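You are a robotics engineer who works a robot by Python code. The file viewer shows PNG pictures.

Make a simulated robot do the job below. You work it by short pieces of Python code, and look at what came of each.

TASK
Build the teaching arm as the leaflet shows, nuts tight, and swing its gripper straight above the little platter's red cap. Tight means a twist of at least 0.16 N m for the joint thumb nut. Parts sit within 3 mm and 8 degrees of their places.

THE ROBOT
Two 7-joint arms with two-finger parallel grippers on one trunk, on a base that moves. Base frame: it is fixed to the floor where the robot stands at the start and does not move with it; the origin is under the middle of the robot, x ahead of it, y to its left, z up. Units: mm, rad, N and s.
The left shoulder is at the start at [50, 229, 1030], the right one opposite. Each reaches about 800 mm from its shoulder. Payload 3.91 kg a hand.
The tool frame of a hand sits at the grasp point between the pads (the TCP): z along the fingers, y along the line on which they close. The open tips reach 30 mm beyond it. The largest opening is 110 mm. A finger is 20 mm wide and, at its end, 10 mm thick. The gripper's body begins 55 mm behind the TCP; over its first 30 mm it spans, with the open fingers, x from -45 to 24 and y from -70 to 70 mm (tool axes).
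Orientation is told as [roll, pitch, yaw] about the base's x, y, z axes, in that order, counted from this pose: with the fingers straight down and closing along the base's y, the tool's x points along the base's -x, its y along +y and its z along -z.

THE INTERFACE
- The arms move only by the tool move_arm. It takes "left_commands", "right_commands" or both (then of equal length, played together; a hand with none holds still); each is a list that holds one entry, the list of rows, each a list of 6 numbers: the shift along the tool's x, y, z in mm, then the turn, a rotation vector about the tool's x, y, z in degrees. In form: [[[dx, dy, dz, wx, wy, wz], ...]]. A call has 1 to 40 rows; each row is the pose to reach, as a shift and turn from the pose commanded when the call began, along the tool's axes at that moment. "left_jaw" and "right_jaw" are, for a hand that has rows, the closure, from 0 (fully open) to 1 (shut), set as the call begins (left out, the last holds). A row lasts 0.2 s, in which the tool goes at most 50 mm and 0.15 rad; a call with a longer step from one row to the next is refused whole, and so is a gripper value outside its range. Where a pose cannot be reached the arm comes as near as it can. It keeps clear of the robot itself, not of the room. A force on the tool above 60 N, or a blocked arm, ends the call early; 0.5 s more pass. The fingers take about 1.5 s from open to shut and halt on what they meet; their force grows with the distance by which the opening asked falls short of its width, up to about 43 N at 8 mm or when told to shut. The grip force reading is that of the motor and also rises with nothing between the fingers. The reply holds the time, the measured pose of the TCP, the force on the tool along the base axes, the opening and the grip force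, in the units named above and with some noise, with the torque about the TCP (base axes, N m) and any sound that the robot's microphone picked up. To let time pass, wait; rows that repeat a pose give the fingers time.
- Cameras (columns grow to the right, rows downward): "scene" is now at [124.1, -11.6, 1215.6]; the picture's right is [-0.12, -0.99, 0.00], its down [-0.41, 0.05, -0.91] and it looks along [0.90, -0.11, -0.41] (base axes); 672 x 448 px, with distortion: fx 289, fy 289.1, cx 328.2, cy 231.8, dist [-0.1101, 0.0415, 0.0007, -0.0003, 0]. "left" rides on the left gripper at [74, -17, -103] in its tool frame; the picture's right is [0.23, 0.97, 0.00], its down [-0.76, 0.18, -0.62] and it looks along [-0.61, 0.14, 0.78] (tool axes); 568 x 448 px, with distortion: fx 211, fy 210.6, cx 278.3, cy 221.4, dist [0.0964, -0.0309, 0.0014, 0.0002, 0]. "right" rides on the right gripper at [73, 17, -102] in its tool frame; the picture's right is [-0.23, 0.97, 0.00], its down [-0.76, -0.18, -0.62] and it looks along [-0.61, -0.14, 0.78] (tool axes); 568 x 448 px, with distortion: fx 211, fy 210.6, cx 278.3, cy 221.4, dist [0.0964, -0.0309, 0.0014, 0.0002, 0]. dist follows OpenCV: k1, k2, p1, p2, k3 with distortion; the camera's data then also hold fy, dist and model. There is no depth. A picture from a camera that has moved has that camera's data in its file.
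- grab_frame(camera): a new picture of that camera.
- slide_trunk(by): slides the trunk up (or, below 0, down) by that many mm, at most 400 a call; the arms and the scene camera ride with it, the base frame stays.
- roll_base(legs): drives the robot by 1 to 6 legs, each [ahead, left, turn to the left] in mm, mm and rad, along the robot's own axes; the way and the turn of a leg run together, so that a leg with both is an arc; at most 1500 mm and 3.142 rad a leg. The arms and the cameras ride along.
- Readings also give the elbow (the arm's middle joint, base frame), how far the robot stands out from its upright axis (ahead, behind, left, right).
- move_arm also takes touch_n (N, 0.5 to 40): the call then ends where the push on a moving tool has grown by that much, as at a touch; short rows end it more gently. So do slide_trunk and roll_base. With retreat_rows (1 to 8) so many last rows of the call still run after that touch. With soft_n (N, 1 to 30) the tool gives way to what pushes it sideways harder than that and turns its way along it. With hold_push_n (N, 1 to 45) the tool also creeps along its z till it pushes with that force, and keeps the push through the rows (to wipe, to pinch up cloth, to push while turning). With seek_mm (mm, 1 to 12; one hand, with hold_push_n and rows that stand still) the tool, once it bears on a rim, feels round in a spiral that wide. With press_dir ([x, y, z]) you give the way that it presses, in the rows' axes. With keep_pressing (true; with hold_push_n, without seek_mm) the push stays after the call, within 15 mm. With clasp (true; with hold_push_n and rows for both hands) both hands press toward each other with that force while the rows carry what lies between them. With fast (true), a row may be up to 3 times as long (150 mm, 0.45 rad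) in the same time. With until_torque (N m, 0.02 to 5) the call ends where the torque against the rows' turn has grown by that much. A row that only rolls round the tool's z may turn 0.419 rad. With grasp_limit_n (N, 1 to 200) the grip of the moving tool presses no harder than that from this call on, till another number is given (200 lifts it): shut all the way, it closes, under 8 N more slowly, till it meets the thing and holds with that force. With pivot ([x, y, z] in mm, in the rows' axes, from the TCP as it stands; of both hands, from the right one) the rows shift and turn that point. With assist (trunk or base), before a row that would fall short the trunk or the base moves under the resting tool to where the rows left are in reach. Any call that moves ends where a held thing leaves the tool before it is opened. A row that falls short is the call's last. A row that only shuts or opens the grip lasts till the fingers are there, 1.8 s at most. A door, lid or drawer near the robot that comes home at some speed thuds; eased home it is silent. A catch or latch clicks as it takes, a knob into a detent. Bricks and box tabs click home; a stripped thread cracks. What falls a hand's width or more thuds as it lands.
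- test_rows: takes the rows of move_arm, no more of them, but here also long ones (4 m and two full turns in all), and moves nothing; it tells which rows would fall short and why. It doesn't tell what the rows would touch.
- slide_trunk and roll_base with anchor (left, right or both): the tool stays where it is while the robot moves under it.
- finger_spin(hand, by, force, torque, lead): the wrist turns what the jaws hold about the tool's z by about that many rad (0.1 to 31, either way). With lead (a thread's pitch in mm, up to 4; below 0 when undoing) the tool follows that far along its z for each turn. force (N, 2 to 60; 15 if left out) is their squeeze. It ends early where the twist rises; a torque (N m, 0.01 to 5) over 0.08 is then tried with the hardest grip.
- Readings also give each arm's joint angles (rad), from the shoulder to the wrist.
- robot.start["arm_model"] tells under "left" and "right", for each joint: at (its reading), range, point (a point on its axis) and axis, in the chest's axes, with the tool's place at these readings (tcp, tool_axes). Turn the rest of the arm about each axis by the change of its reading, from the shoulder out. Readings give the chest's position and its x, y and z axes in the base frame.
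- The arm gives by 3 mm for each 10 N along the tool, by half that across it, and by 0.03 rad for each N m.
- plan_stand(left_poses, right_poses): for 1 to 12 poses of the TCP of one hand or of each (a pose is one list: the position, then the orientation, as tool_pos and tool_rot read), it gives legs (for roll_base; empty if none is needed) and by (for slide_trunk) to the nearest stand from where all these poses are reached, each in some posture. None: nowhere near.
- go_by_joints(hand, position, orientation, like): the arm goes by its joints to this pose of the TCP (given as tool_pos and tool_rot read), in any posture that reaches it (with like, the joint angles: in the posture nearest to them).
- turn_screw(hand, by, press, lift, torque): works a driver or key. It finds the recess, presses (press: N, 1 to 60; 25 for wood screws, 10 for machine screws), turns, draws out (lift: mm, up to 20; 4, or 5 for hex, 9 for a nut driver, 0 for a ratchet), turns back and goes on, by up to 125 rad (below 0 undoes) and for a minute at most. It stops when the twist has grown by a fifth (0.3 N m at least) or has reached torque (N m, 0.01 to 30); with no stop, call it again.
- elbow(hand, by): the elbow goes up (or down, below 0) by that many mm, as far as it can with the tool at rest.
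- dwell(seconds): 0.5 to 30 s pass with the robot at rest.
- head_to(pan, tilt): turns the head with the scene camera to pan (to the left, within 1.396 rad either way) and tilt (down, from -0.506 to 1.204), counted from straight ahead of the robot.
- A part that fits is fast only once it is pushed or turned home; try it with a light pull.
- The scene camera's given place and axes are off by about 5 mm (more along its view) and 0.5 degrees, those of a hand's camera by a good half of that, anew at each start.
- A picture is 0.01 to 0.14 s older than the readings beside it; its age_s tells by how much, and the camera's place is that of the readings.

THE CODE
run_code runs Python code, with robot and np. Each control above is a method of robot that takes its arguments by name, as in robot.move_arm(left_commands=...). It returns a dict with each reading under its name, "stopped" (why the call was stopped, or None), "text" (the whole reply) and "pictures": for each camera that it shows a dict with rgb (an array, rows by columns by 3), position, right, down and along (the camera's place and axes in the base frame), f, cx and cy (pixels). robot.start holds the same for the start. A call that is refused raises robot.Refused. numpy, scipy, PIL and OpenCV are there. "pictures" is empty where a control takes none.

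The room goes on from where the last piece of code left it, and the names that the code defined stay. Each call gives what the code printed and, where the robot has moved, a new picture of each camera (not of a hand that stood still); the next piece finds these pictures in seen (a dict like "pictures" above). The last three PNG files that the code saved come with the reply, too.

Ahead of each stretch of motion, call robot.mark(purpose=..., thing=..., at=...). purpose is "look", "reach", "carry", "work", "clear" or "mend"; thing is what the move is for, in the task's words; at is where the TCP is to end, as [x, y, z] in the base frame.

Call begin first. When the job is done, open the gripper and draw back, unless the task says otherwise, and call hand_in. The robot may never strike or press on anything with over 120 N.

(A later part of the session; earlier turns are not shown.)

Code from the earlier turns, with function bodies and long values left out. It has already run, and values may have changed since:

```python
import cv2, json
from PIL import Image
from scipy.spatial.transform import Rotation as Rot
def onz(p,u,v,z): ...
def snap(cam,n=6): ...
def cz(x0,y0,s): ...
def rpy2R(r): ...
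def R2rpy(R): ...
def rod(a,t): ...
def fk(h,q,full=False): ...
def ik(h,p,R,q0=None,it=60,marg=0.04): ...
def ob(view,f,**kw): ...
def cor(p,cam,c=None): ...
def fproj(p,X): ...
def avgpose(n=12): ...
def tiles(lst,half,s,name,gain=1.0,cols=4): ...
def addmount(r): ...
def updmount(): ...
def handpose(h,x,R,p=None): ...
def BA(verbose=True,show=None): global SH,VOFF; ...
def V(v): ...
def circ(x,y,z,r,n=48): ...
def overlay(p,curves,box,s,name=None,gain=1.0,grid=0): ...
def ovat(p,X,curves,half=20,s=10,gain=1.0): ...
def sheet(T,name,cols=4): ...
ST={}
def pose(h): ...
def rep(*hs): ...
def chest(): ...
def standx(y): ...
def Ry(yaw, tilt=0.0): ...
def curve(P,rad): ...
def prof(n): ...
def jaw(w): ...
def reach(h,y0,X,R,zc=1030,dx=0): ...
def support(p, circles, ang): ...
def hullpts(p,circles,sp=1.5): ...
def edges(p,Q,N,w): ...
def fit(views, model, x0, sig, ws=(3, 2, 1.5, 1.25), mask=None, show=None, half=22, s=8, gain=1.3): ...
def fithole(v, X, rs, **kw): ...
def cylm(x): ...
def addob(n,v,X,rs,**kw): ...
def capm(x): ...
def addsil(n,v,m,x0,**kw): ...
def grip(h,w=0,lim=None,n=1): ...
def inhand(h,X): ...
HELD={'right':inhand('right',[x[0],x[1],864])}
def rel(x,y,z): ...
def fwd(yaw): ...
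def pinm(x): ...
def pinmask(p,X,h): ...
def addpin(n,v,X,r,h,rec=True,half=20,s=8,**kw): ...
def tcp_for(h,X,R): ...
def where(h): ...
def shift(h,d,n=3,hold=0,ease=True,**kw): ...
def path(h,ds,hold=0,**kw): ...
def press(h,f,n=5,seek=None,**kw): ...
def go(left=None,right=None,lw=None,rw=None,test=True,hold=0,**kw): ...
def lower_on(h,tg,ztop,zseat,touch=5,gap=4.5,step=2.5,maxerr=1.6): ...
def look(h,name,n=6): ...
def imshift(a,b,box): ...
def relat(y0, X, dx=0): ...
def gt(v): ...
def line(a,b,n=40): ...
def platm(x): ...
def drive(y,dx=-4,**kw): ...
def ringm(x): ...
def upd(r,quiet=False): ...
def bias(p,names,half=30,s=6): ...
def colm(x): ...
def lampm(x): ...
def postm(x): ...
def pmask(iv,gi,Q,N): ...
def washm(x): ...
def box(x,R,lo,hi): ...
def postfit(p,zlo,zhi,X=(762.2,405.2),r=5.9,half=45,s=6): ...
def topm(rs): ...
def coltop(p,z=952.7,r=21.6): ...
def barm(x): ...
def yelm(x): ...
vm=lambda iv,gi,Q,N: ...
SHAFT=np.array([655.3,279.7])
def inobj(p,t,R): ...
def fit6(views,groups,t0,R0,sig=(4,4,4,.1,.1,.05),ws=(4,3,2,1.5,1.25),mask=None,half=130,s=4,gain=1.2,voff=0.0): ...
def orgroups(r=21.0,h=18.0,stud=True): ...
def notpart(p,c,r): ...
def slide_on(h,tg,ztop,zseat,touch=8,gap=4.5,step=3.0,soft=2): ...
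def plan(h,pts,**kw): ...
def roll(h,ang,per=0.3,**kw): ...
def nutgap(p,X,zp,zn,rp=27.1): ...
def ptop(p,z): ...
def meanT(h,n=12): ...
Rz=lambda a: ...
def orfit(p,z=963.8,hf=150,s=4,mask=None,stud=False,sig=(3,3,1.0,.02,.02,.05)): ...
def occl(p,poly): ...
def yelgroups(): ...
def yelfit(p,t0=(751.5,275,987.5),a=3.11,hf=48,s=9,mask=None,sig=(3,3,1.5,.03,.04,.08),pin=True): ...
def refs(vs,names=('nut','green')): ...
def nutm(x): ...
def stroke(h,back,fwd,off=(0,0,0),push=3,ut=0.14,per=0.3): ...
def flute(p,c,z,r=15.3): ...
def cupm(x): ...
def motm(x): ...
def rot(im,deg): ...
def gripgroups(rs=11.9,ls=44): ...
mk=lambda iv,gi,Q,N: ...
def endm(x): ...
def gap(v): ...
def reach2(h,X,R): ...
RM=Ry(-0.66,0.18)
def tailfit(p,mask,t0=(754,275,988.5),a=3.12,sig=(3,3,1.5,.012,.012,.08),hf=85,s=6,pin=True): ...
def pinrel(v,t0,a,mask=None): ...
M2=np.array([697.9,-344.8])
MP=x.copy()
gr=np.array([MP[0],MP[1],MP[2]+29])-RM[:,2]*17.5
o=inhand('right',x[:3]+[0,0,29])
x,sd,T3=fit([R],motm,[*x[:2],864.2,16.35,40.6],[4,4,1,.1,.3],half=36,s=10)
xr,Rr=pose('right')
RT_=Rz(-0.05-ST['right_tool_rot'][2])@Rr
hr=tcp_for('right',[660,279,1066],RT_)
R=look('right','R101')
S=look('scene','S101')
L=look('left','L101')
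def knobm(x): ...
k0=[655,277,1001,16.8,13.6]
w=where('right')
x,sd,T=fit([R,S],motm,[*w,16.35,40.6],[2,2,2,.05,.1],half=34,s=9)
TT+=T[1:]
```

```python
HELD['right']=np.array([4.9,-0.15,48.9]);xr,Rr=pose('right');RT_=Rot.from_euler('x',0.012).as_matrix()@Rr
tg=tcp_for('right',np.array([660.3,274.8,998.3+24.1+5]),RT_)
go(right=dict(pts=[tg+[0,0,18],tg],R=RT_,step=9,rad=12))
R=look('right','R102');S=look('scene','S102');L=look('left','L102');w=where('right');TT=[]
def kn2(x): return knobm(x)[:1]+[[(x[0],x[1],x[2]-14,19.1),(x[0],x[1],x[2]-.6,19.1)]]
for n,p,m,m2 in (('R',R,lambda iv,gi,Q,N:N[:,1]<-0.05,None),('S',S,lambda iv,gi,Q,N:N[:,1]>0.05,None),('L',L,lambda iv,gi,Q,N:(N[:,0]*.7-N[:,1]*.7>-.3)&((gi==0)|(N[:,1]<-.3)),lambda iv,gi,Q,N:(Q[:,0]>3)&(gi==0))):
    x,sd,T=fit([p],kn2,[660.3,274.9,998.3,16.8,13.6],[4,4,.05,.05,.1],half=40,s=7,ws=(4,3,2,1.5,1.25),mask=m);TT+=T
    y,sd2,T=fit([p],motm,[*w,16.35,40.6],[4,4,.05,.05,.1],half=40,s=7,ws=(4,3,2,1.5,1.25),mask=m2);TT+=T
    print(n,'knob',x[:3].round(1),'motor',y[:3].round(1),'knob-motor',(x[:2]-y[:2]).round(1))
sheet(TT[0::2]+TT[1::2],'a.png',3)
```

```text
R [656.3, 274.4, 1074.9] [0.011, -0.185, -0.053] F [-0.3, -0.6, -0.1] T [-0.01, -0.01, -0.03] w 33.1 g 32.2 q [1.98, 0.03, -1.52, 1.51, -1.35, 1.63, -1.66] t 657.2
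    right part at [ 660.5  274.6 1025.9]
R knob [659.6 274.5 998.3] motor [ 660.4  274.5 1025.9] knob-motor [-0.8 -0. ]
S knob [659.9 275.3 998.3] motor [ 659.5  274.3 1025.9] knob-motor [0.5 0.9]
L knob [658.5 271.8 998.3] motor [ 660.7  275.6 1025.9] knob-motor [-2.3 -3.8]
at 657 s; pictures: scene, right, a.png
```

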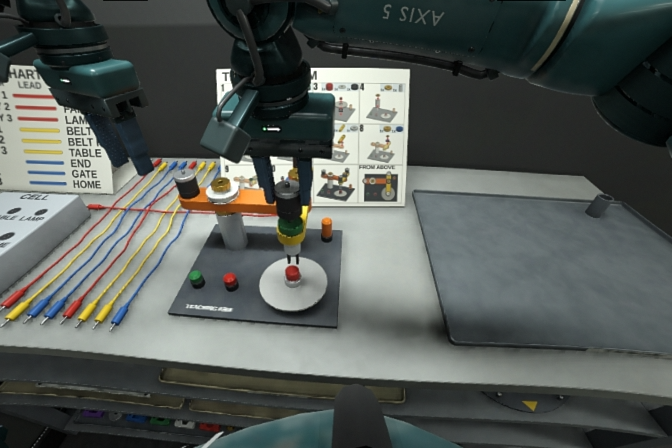

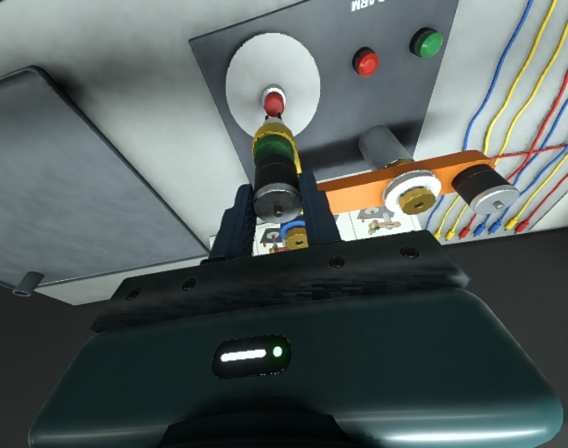

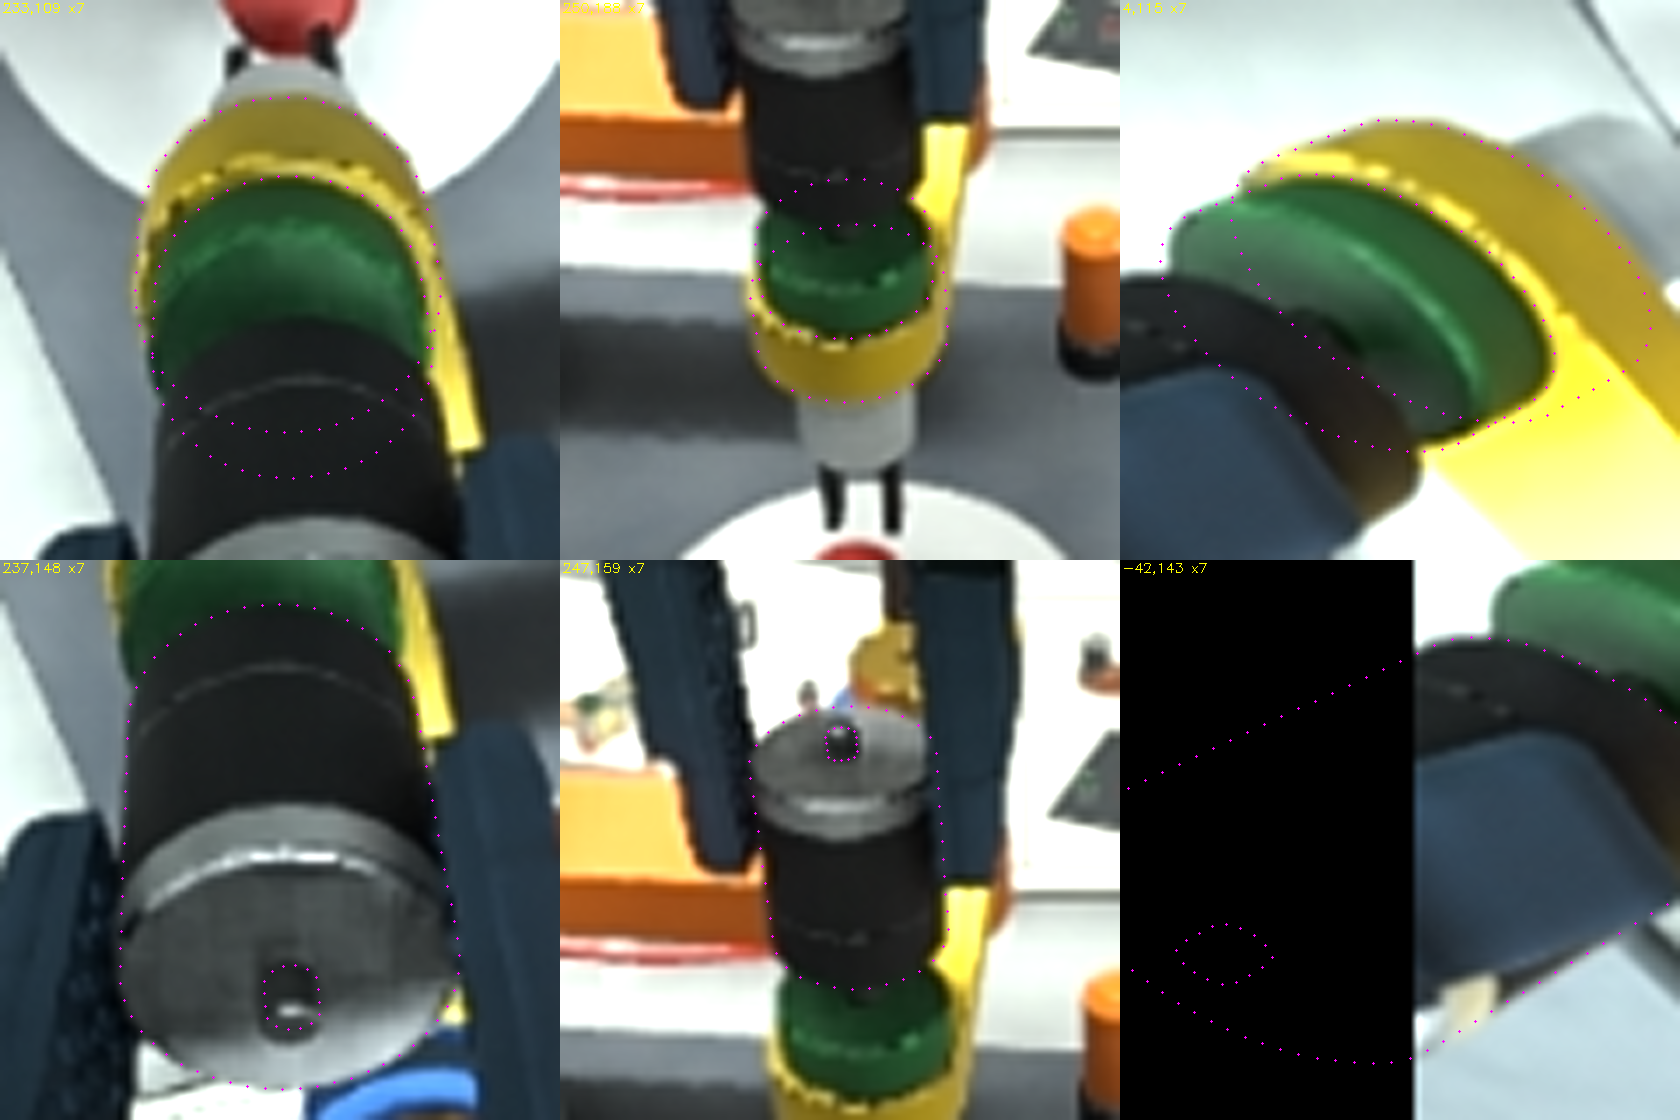

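```python
robot.mark(purpose='work',thing='last motor',at=[653.5,274,1060])
e=np.array([-2.8,-0.3,0]);path('right',[e*.4+[0,0,1.5],e+[0,0,1.5]])
r=path('right',[[0,0.012*z,-z] for z in np.arange(1.5,25,2.0)],touch_n=6)
R=look('right','R103');S=look('scene','S103');L=look('left','L103')
Image.fromarray(np.hstack([overlay(R,[],(235,105,315,235),7,gain=1.3),overlay(S,[],(250,165,330,295),7,gain=1.2),overlay(L,[],(0,90,100,220),7,gain=1.2)])).save('c.png')
```

```text
R [654.4, 274.7, 1076.8] [0.011, -0.185, -0.053] F [-1.0, -0.5, -0.7] T [-0.01, -0.01, 0.01] w 33.1 g 32.5 q [1.99, 0.03, -1.51, 1.51, -1.34, 1.63, -1.65] t 657.8
   part at [ 658.6  274.9 1027.8]
!! stopped in row 11 (right hand): the force on the tool changed by as much as was asked; the commanded pose now lies on the row's line, as far along as the tool got ['heard: snap']
R [651.6, 274.2, 1060.9] [0.012, -0.189, -0.053] F [-0.1, 0.7, 2.1] T [0.03, -0.11, 0.02] w 33.1 g 31.7 q [1.96, 0.04, -1.53, 1.55, -1.37, 1.61, -1.63] t 660.5
   part at [ 656.   274.4 1012. ]
at 661 s; pictures: scene, right, c.png
```

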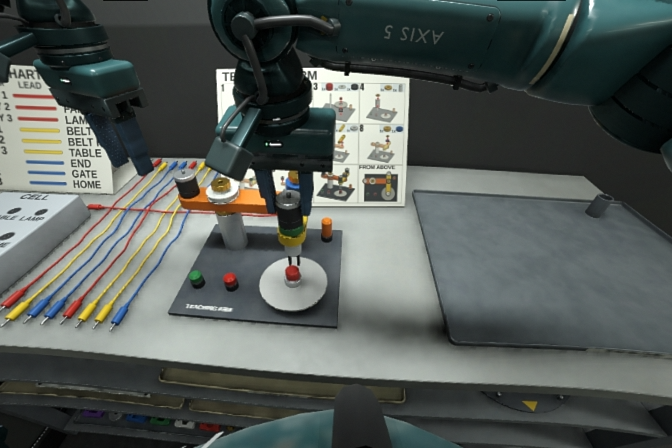

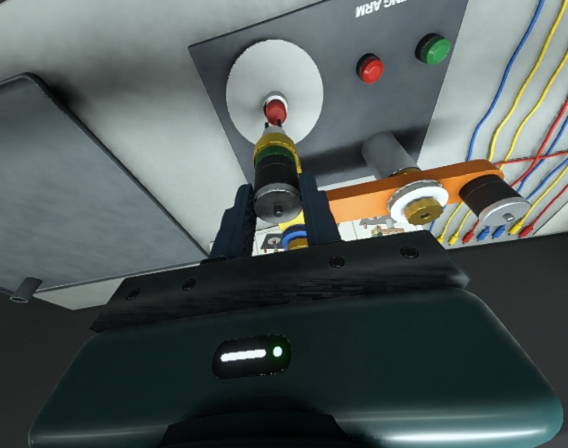

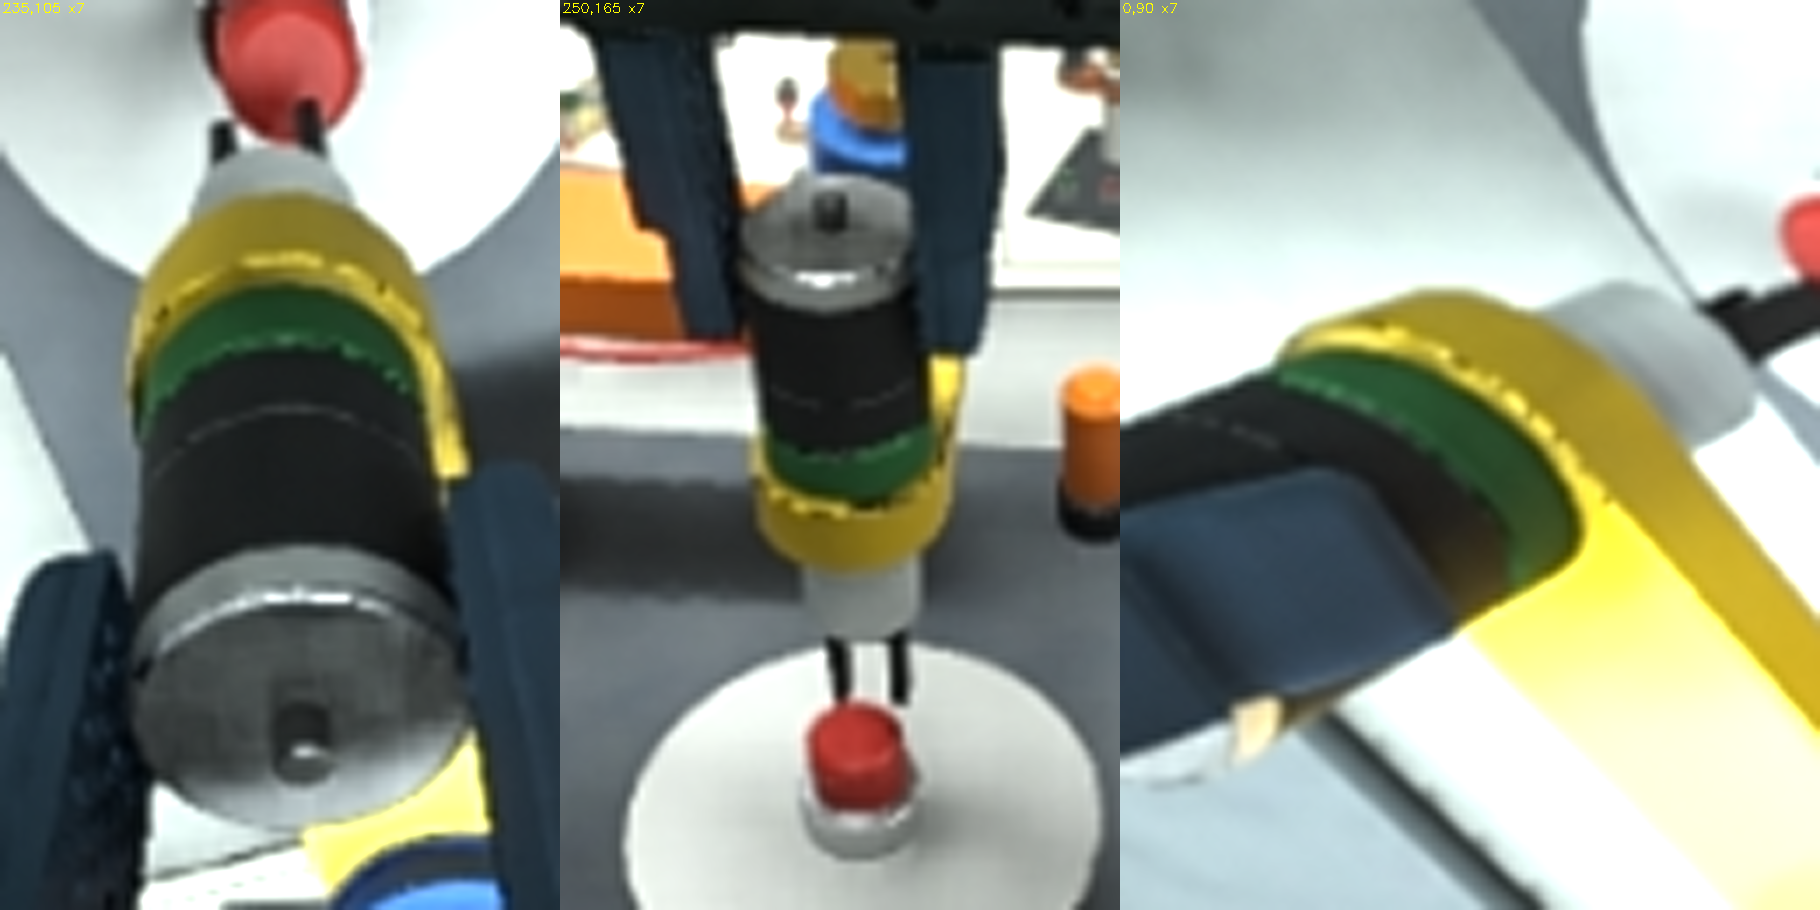

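```python
def captop(x): return [[(x[0],x[1],x[2]-12.8,10.6),(x[0],x[1],x[2]-1.8,10.6),(x[0],x[1],x[2],8.9)]]
def shankm(x): return [[(x[0],x[1],x[2],11.0),(x[0],x[1],x[2]+1,11.9),(x[0],x[1],x[2]+27,11.9)]]
def linkend(x): return [[(x[0],x[1],x[2]-14,19.1),(x[0],x[1],x[2]-.6,19.1)]]
def aim(vs,zk=998.5,g0=(656,275),zc=914.5,show='a.png'):
    TT=[];rows={}
    for v in vs:
        p=V(v);res={}
        up=fproj(p,[*g0,1000])[0]-fproj(p,[*g0,950])[0];up/=np.linalg.norm(up)
        a=fproj(p,[*g0,zk-14])[0];rl=np.linalg.norm(fproj(p,circ(*g0,zk-14,19.1))-a,axis=1)
        C=fproj(p,circ(*g0,zk-14,20.5)).astype(np.float32)
        out=lambda Q:np.array([cv2.pointPolygonTest(C,(float(q[0]),float(q[1])),False)<0 for q in Q])
        for n,m,x0,mk in (('cap',captop,[*SHAFT,zc],lambda iv,gi,Q,N:N@up<0.8),('shank',shankm,[*g0,zk-41.5],lambda iv,gi,Q,N:out(Q)&((Q-a)@up<0)),('link',linkend,[*g0,zk],lambda iv,gi,Q,N:(N@up<0.1)&(N@(fproj(p,[g0[0]-10,g0[1],zk-7])[0]-fproj(p,[*g0,zk-7])[0])>0))):
            x,sd,T=fit([p],m,x0,[4,4,.02],half=30,s=7,ws=(4,3,2,1.5,1.25),mask=mk);TT+=T;res[n]=x
        rows[v]=res;print(v,{k:x[:2].round(1).tolist() for k,x in res.items()})
    for n in ('shank','link'):
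        A=[];b=[]
        for v in vs:
            p=V(v);g=rows[v][n];c=rows[v]['cap'];sg=(g-p['position']);sg=sg[:2]/sg[2];sc=(c-p['position']);sc=sc[:2]/sc[2];d=g[:2]-c[:2]
            for k in (0,1): A.append([k==0,k==1,-sg[k],sc[k]]);b.append(d[k])
        A=np.array(A+[[0,0,.15,0],[0,0,0,.4]],float);b=np.array(b+[0,0]);s=np.linalg.lstsq(A,b,rcond=None)[0];print(' ',n,'minus cap',s[:2].round(1),'dz',s[2:].round(1),'res',(A@s-b)[:-2].round(1))
    sheet(TT,show,3);return rows
x,sd,T=fit([R,S,L],captop,[*SHAFT,914],[3,3,5],half=20,s=8,ws=(4,3,2,1.5));print('cap',x.round(1),sd.round(2))
rows=aim(['R103','S103','L103'],zc=x[2]);ZC=x[2]
```

```text
cap [655.3 279.8 916.2] [0.16 0.15 0.32]
R103 {'cap': [654.4, 279.8], 'shank': [656.1, 275.2], 'link': [657.0, 275.1]}
S103 {'cap': [654.3, 279.4], 'shank': [656.1, 274.5], 'link': [657.3, 274.7]}
L103 {'cap': [655.7, 279.6], 'shank': [657.6, 275.4], 'link': [658.1, 274.0]}
  shank minus cap [ 2.1 -4.7] dz [-0.5  0. ] res [ 0.2  0.  -0.2  0.1  0.  -0.1]
  link minus cap [ 2.2 -4.8] dz [ 0.6 -0.1] res [ 0.1 -0.2 -0.   0.1 -0.   0.1]
at 661 s; pictures: a.png
```

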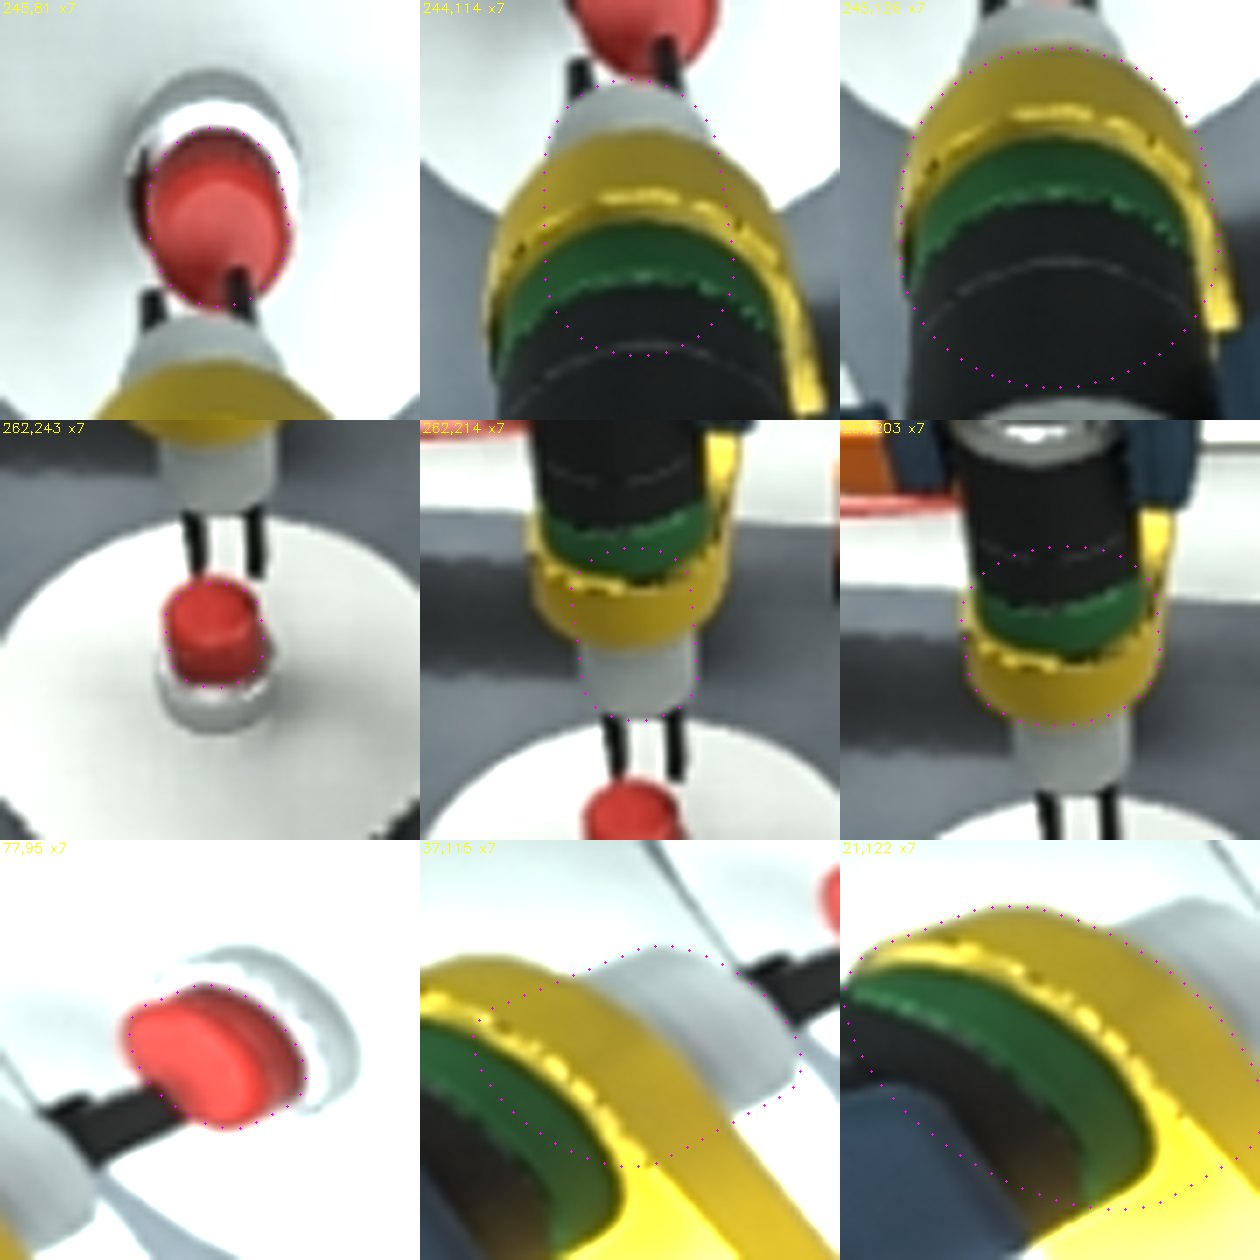

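```python
robot.mark(purpose='work',thing='gripper of the teaching arm above the red cap',at=[649.5,278.9,1064])
path('right',[[0,0,2.5],[-.5,1.2,4.5],[-1.3,3,6.5],[-2.0,4.4,7],[-2.1,4.7,7]],hold=2);print(ST.get('right_mean force'))
R=look('right','R104');S=look('scene','S104');L=look('left','L104')
Image.fromarray(np.hstack([overlay(R,[],(235,95,315,225),7,gain=1.3),overlay(S,[],(250,165,330,295),7,gain=1.2),overlay(L,[],(0,90,130,220),7,gain=1.2)])).save('c.png')
rows=aim(['R104','S104','L104'],zk=1003.5,g0=(655,279.5),zc=ZC)
```

```text
R [652.3, 279.0, 1067.4] [0.011, -0.186, -0.056] F [0.0, -0.2, -1.3] T [0.0, 0.02, 0.05] w 33.1 g 31.9 q [1.97, 0.02, -1.52, 1.52, -1.36, 1.62, -1.63] t 662.0
   part at [ 656.5  279.2 1018.4]
[0.01, 0.32, -1.68]
R104 {'cap': [656.3, 279.6], 'shank': [656.7, 279.6], 'link': [657.6, 279.2]}
S104 {'cap': [654.1, 279.3], 'shank': [656.0, 279.7], 'link': [655.5, 278.8]}
L104 {'cap': [655.7, 279.6], 'shank': [656.6, 279.6], 'link': [657.3, 279.9]}
  shank minus cap [0.7 0.3] dz [ 0.4 -0.2] res [ 0.6  0.2 -0.6  0.1 -0.  -0.3]
  link minus cap [ 1.7 -0.4] dz [-0.5 -0. ] res [ 0.1  0.1 -0.2  0.1  0.1 -0.1]
at 662 s; pictures: scene, right, a.png
```

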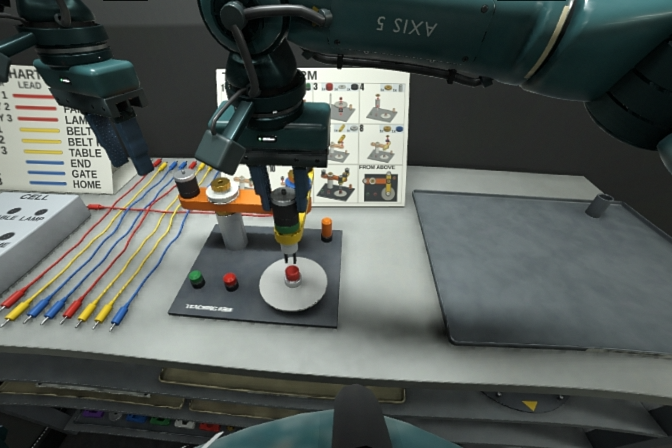

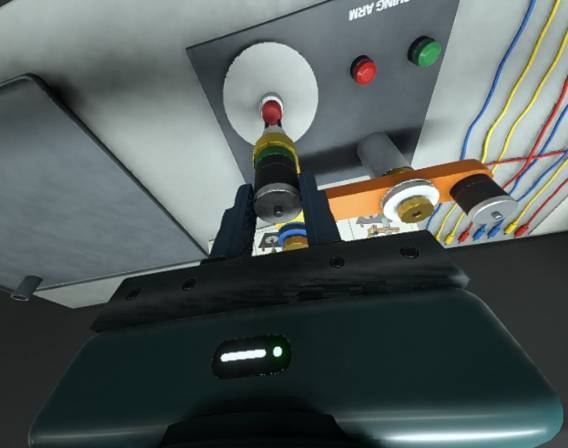

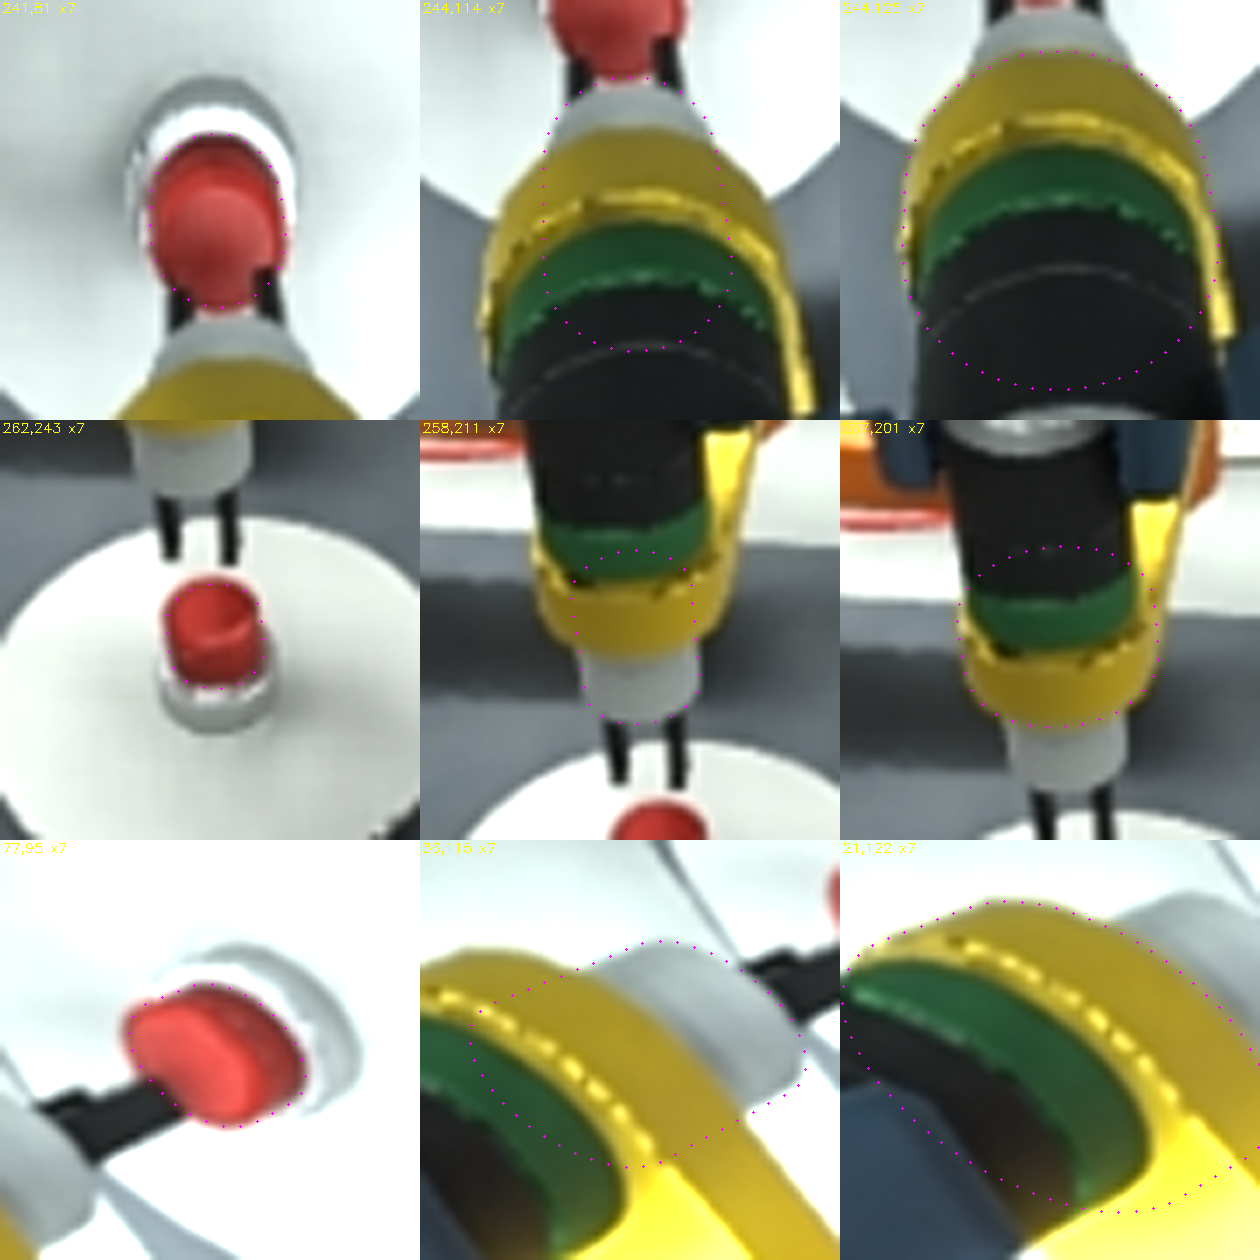

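```python
path('right',[[-.6,0,-1.8],[-1.1,0,-3.8],[-1.3,0,-5.2]],hold=1)
robot.mark(purpose='clear',thing='last motor',at=[640,279,1120])
grip('right',48);HELD['right']=None
R=look('right','R105');S=look('scene','S105');L=look('left','L105')
rows=aim(['R105','S105','L105'],zk=999.5,g0=(655,279.5),zc=ZC)
```

```text
R [650.4, 278.2, 1061.1] [0.012, -0.193, -0.054] F [1.2, 0.1, 1.9] T [0.01, -0.17, -0.04] w 33.1 g 31.7 q [1.97, 0.02, -1.53, 1.54, -1.37, 1.61, -1.62] t 662.9
   part at [ 655.   278.4 1012.2]
R [650.3, 278.0, 1060.9] [0.012, -0.185, -0.054] F [0.6, -0.4, 0.0] T [0.01, -0.05, 0.02] w 48.0 g 0.0 q [1.96, 0.02, -1.52, 1.54, -1.36, 1.61, -1.62] t 663.5
R105 {'cap': [655.6, 279.6], 'shank': [655.9, 279.4], 'link': [655.9, 278.6]}
S105 {'cap': [654.2, 279.5], 'shank': [654.8, 278.6], 'link': [655.5, 278.4]}
L105 {'cap': [655.4, 279.6], 'shank': [656.4, 280.4], 'link': [656.0, 277.8]}
  shank minus cap [ 1.3 -0.4] dz [-1.1  0. ] res [ 0.4 -0.1 -0.4  0.3  0.  -0.2]
  link minus cap [ 0.3 -1.1] dz [ 0.5 -0.2] res [ 0.4 -0.2 -0.2  0.1 -0.2  0. ]
at 664 s; pictures: scene, right, a.png
```

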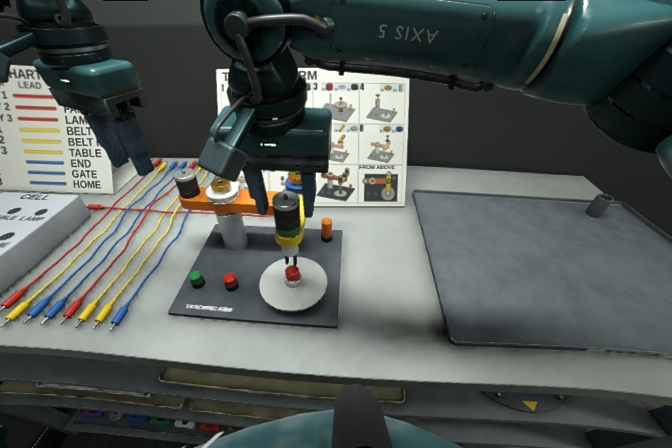

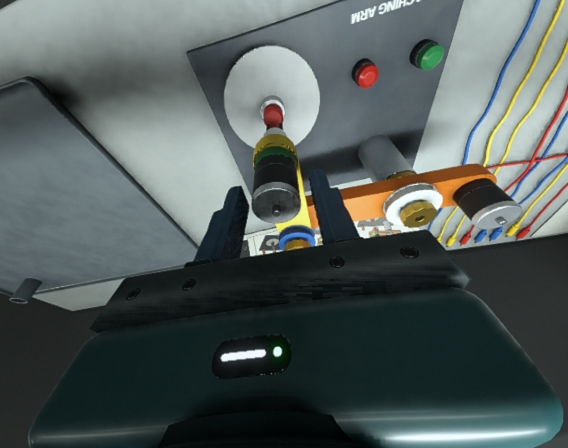

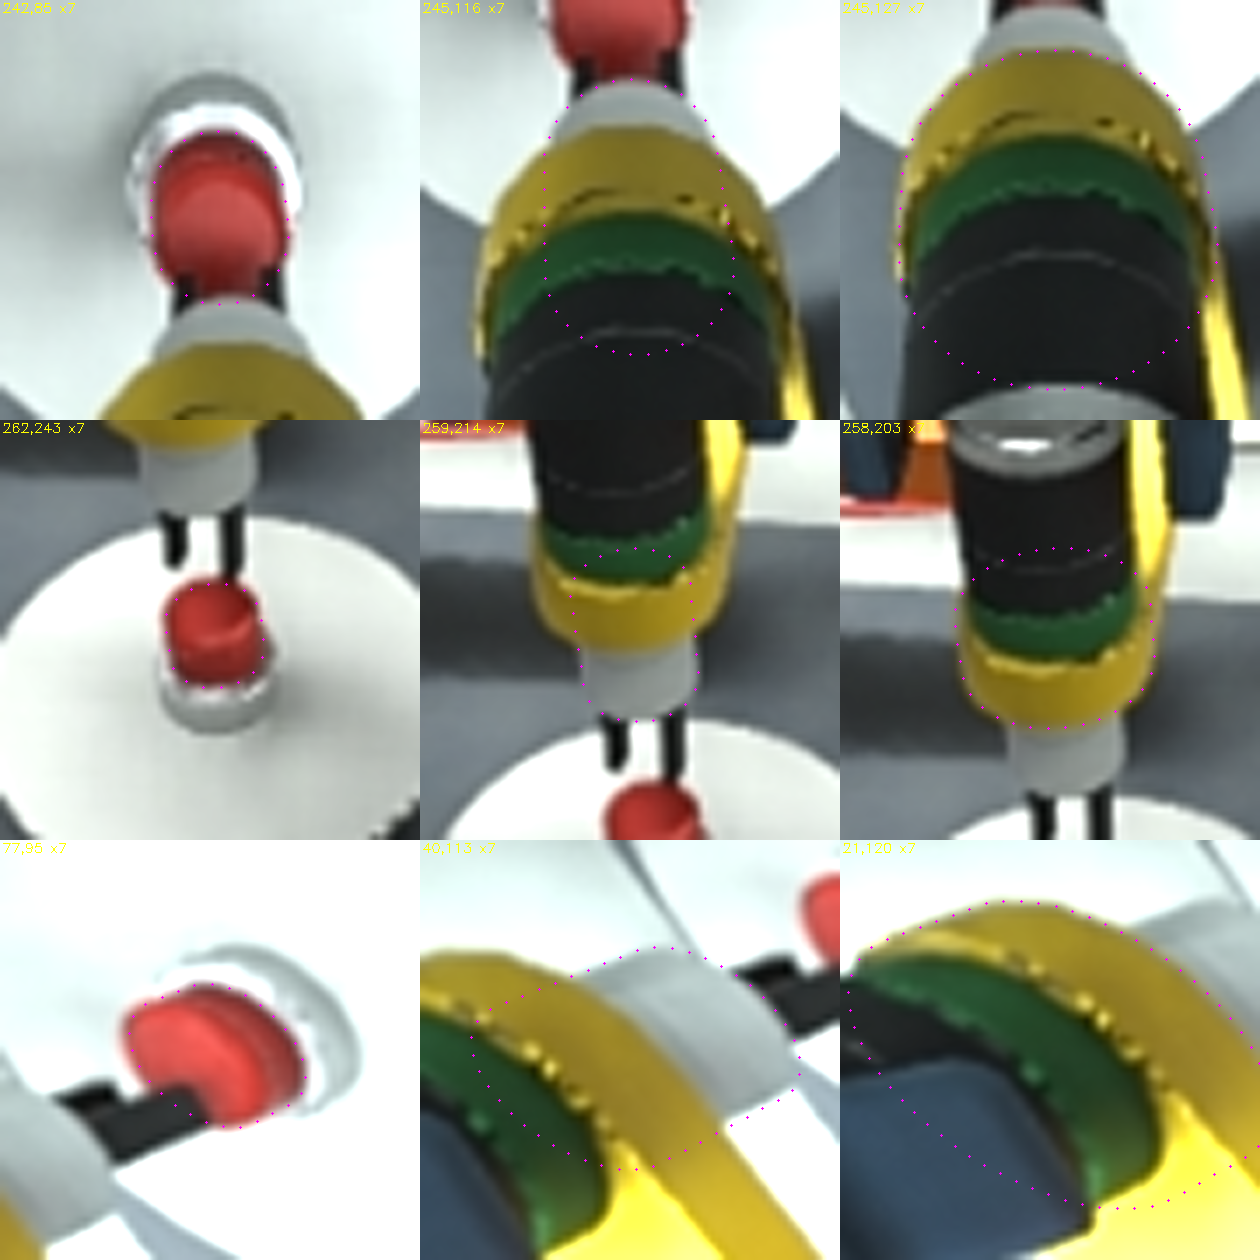

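```python
T=[]
for v in ('R104','R105'): T.append(overlay(V(v),[],(256,105,292,135),22,gain=1.5))
for v in ('S104','S105'): T.append(overlay(V(v),[],(272,245,308,275),22,gain=1.2))
sheet(T,'a.png',2)
sheet([overlay(V(v),[],(70,115,120,150),16,gain=1.2) for v in ('L104','L105')],'b.png',2)
```

```text
at 664 s; pictures: a.png, b.png
```

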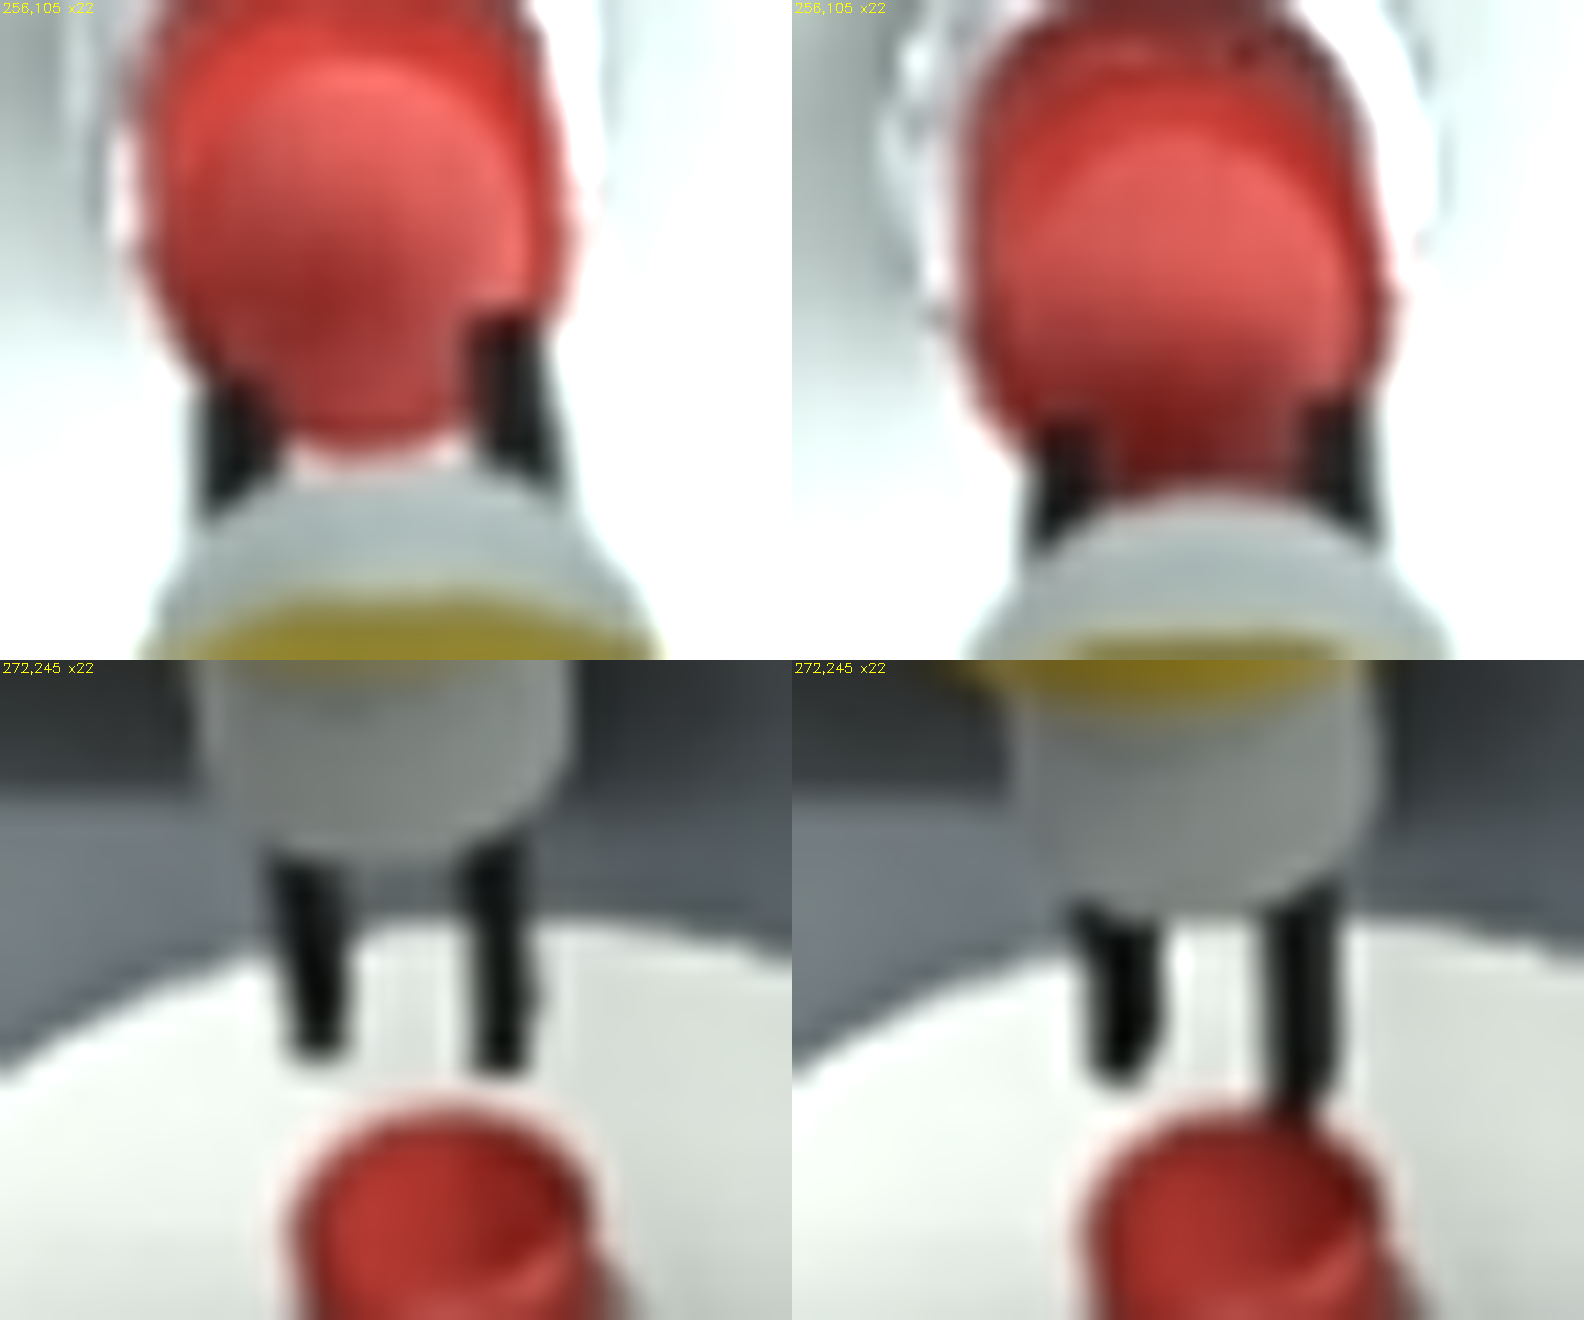

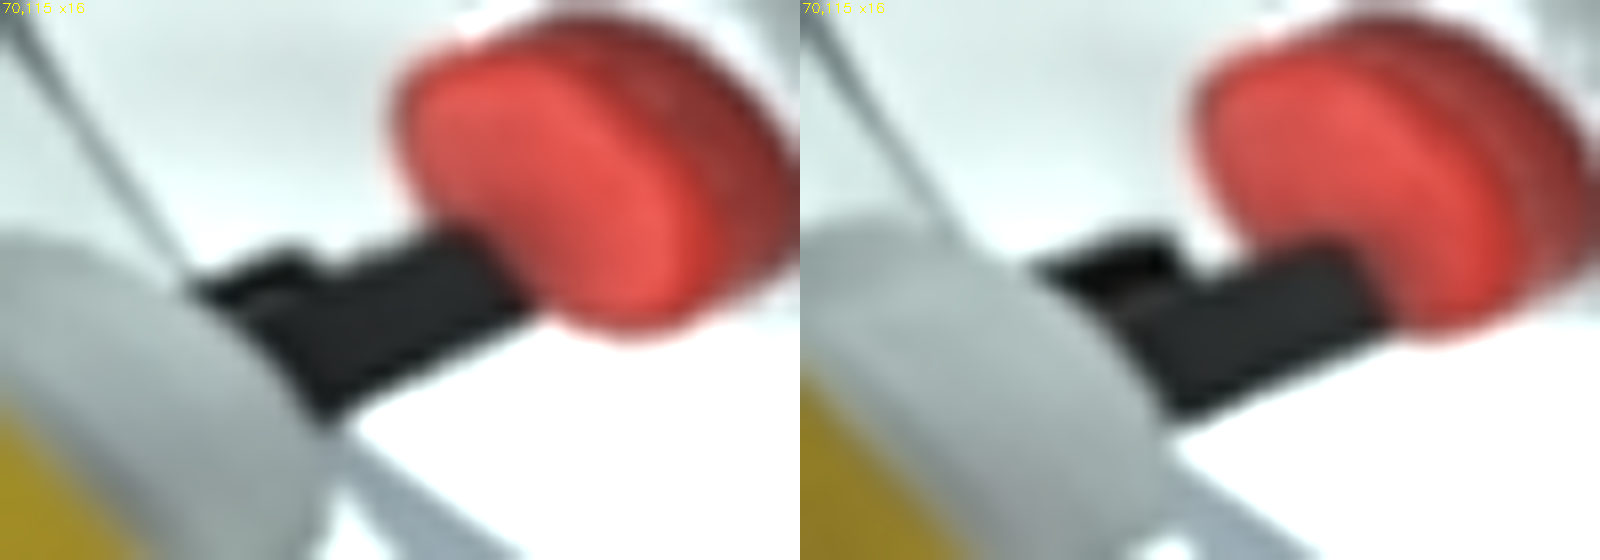

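```python
def pdir(v,pts,z,o=(256,105),s=22):
    P=[onz(V(v),o[0]+a/s-.5,o[1]+b/s-.5,z) for a,b in pts];d=P[1]-P[0];print(v,'dir deg',np.degrees(np.arctan2(d[1],d[0])).round(1),'sep',np.linalg.norm(d).round(1),'mid',((P[0]+P[1])/2).round(1))
pdir('R104',[(235,378),(505,310)],935);pdir('R105',[(276,415),(543,395)],931)
pdir('L104',[(292,245),(455,222)],935,(70,115),16);pdir('L105',[(360,228),(535,237)],931,(70,115),16)
x,sd,T=fit([S],topm(0),[755,275,1027.6,15.3],[4,4,.02,.2],half=20,s=8,mask=lambda iv,gi,Q,N:Q[:,1]>0);print(x.round(1))
```

```text
R104 dir deg 86.3 sep 13.0 mid [653.5 280.5 935. ]
R105 dir deg 77.0 sep 12.5 mid [653.4 280.8 931. ]
L104 dir deg 86.4 sep 12.5 mid [652.9 280.5 935. ]
L105 dir deg 76.2 sep 12.1 mid [654.  282.3 931. ]
[ 754.1  274.9 1027.6   15.1]
at 664 s; pictures: none, as the robot has not moved
```

```python
upd(robot.dwell(seconds=3.0));rep('right')
R=look('right','R106');S=look('scene','S106');L=look('left','L106')
sheet([overlay(V(v),[],(256,105,292,135),22,gain=1.5) for v in ('R105','R106')],'b.png',2)
sheet([overlay(V(v),[],(70,115,120,150),16,gain=1.2) for v in ('L105','L106')],'c.png',2)
rows=aim(['R106','S106','L106'],zk=999.5,g0=(655,279.5),zc=ZC,show='d.png');import os;os.remove('d.png')
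```

```text
R [650.4, 278.0, 1061.0] [0.012, -0.185, -0.054] F [0.2, 0.3, -0.5] T [0.01, -0.04, 0.05] w 48.0 g 0.0 q [1.96, 0.02, -1.52, 1.54, -1.36, 1.61, -1.62] t 666.5
R106 {'cap': [655.8, 279.6], 'shank': [656.3, 279.3], 'link': [656.2, 278.5]}
S106 {'cap': [654.1, 279.4], 'shank': [654.7, 278.6], 'link': [655.5, 278.4]}
L106 {'cap': [655.5, 279.6], 'shank': [656.6, 280.3], 'link': [656.1, 277.6]}
  shank minus cap [ 1.3 -0.4] dz [-1.   0.1] res [ 0.3 -0.  -0.3  0.2  0.  -0.1]
  link minus cap [ 0.3 -1.1] dz [ 0.6 -0.2] res [ 0.4 -0.2 -0.2  0.1 -0.2  0.1]
at 667 s; pictures: scene, b.png, c.png
```

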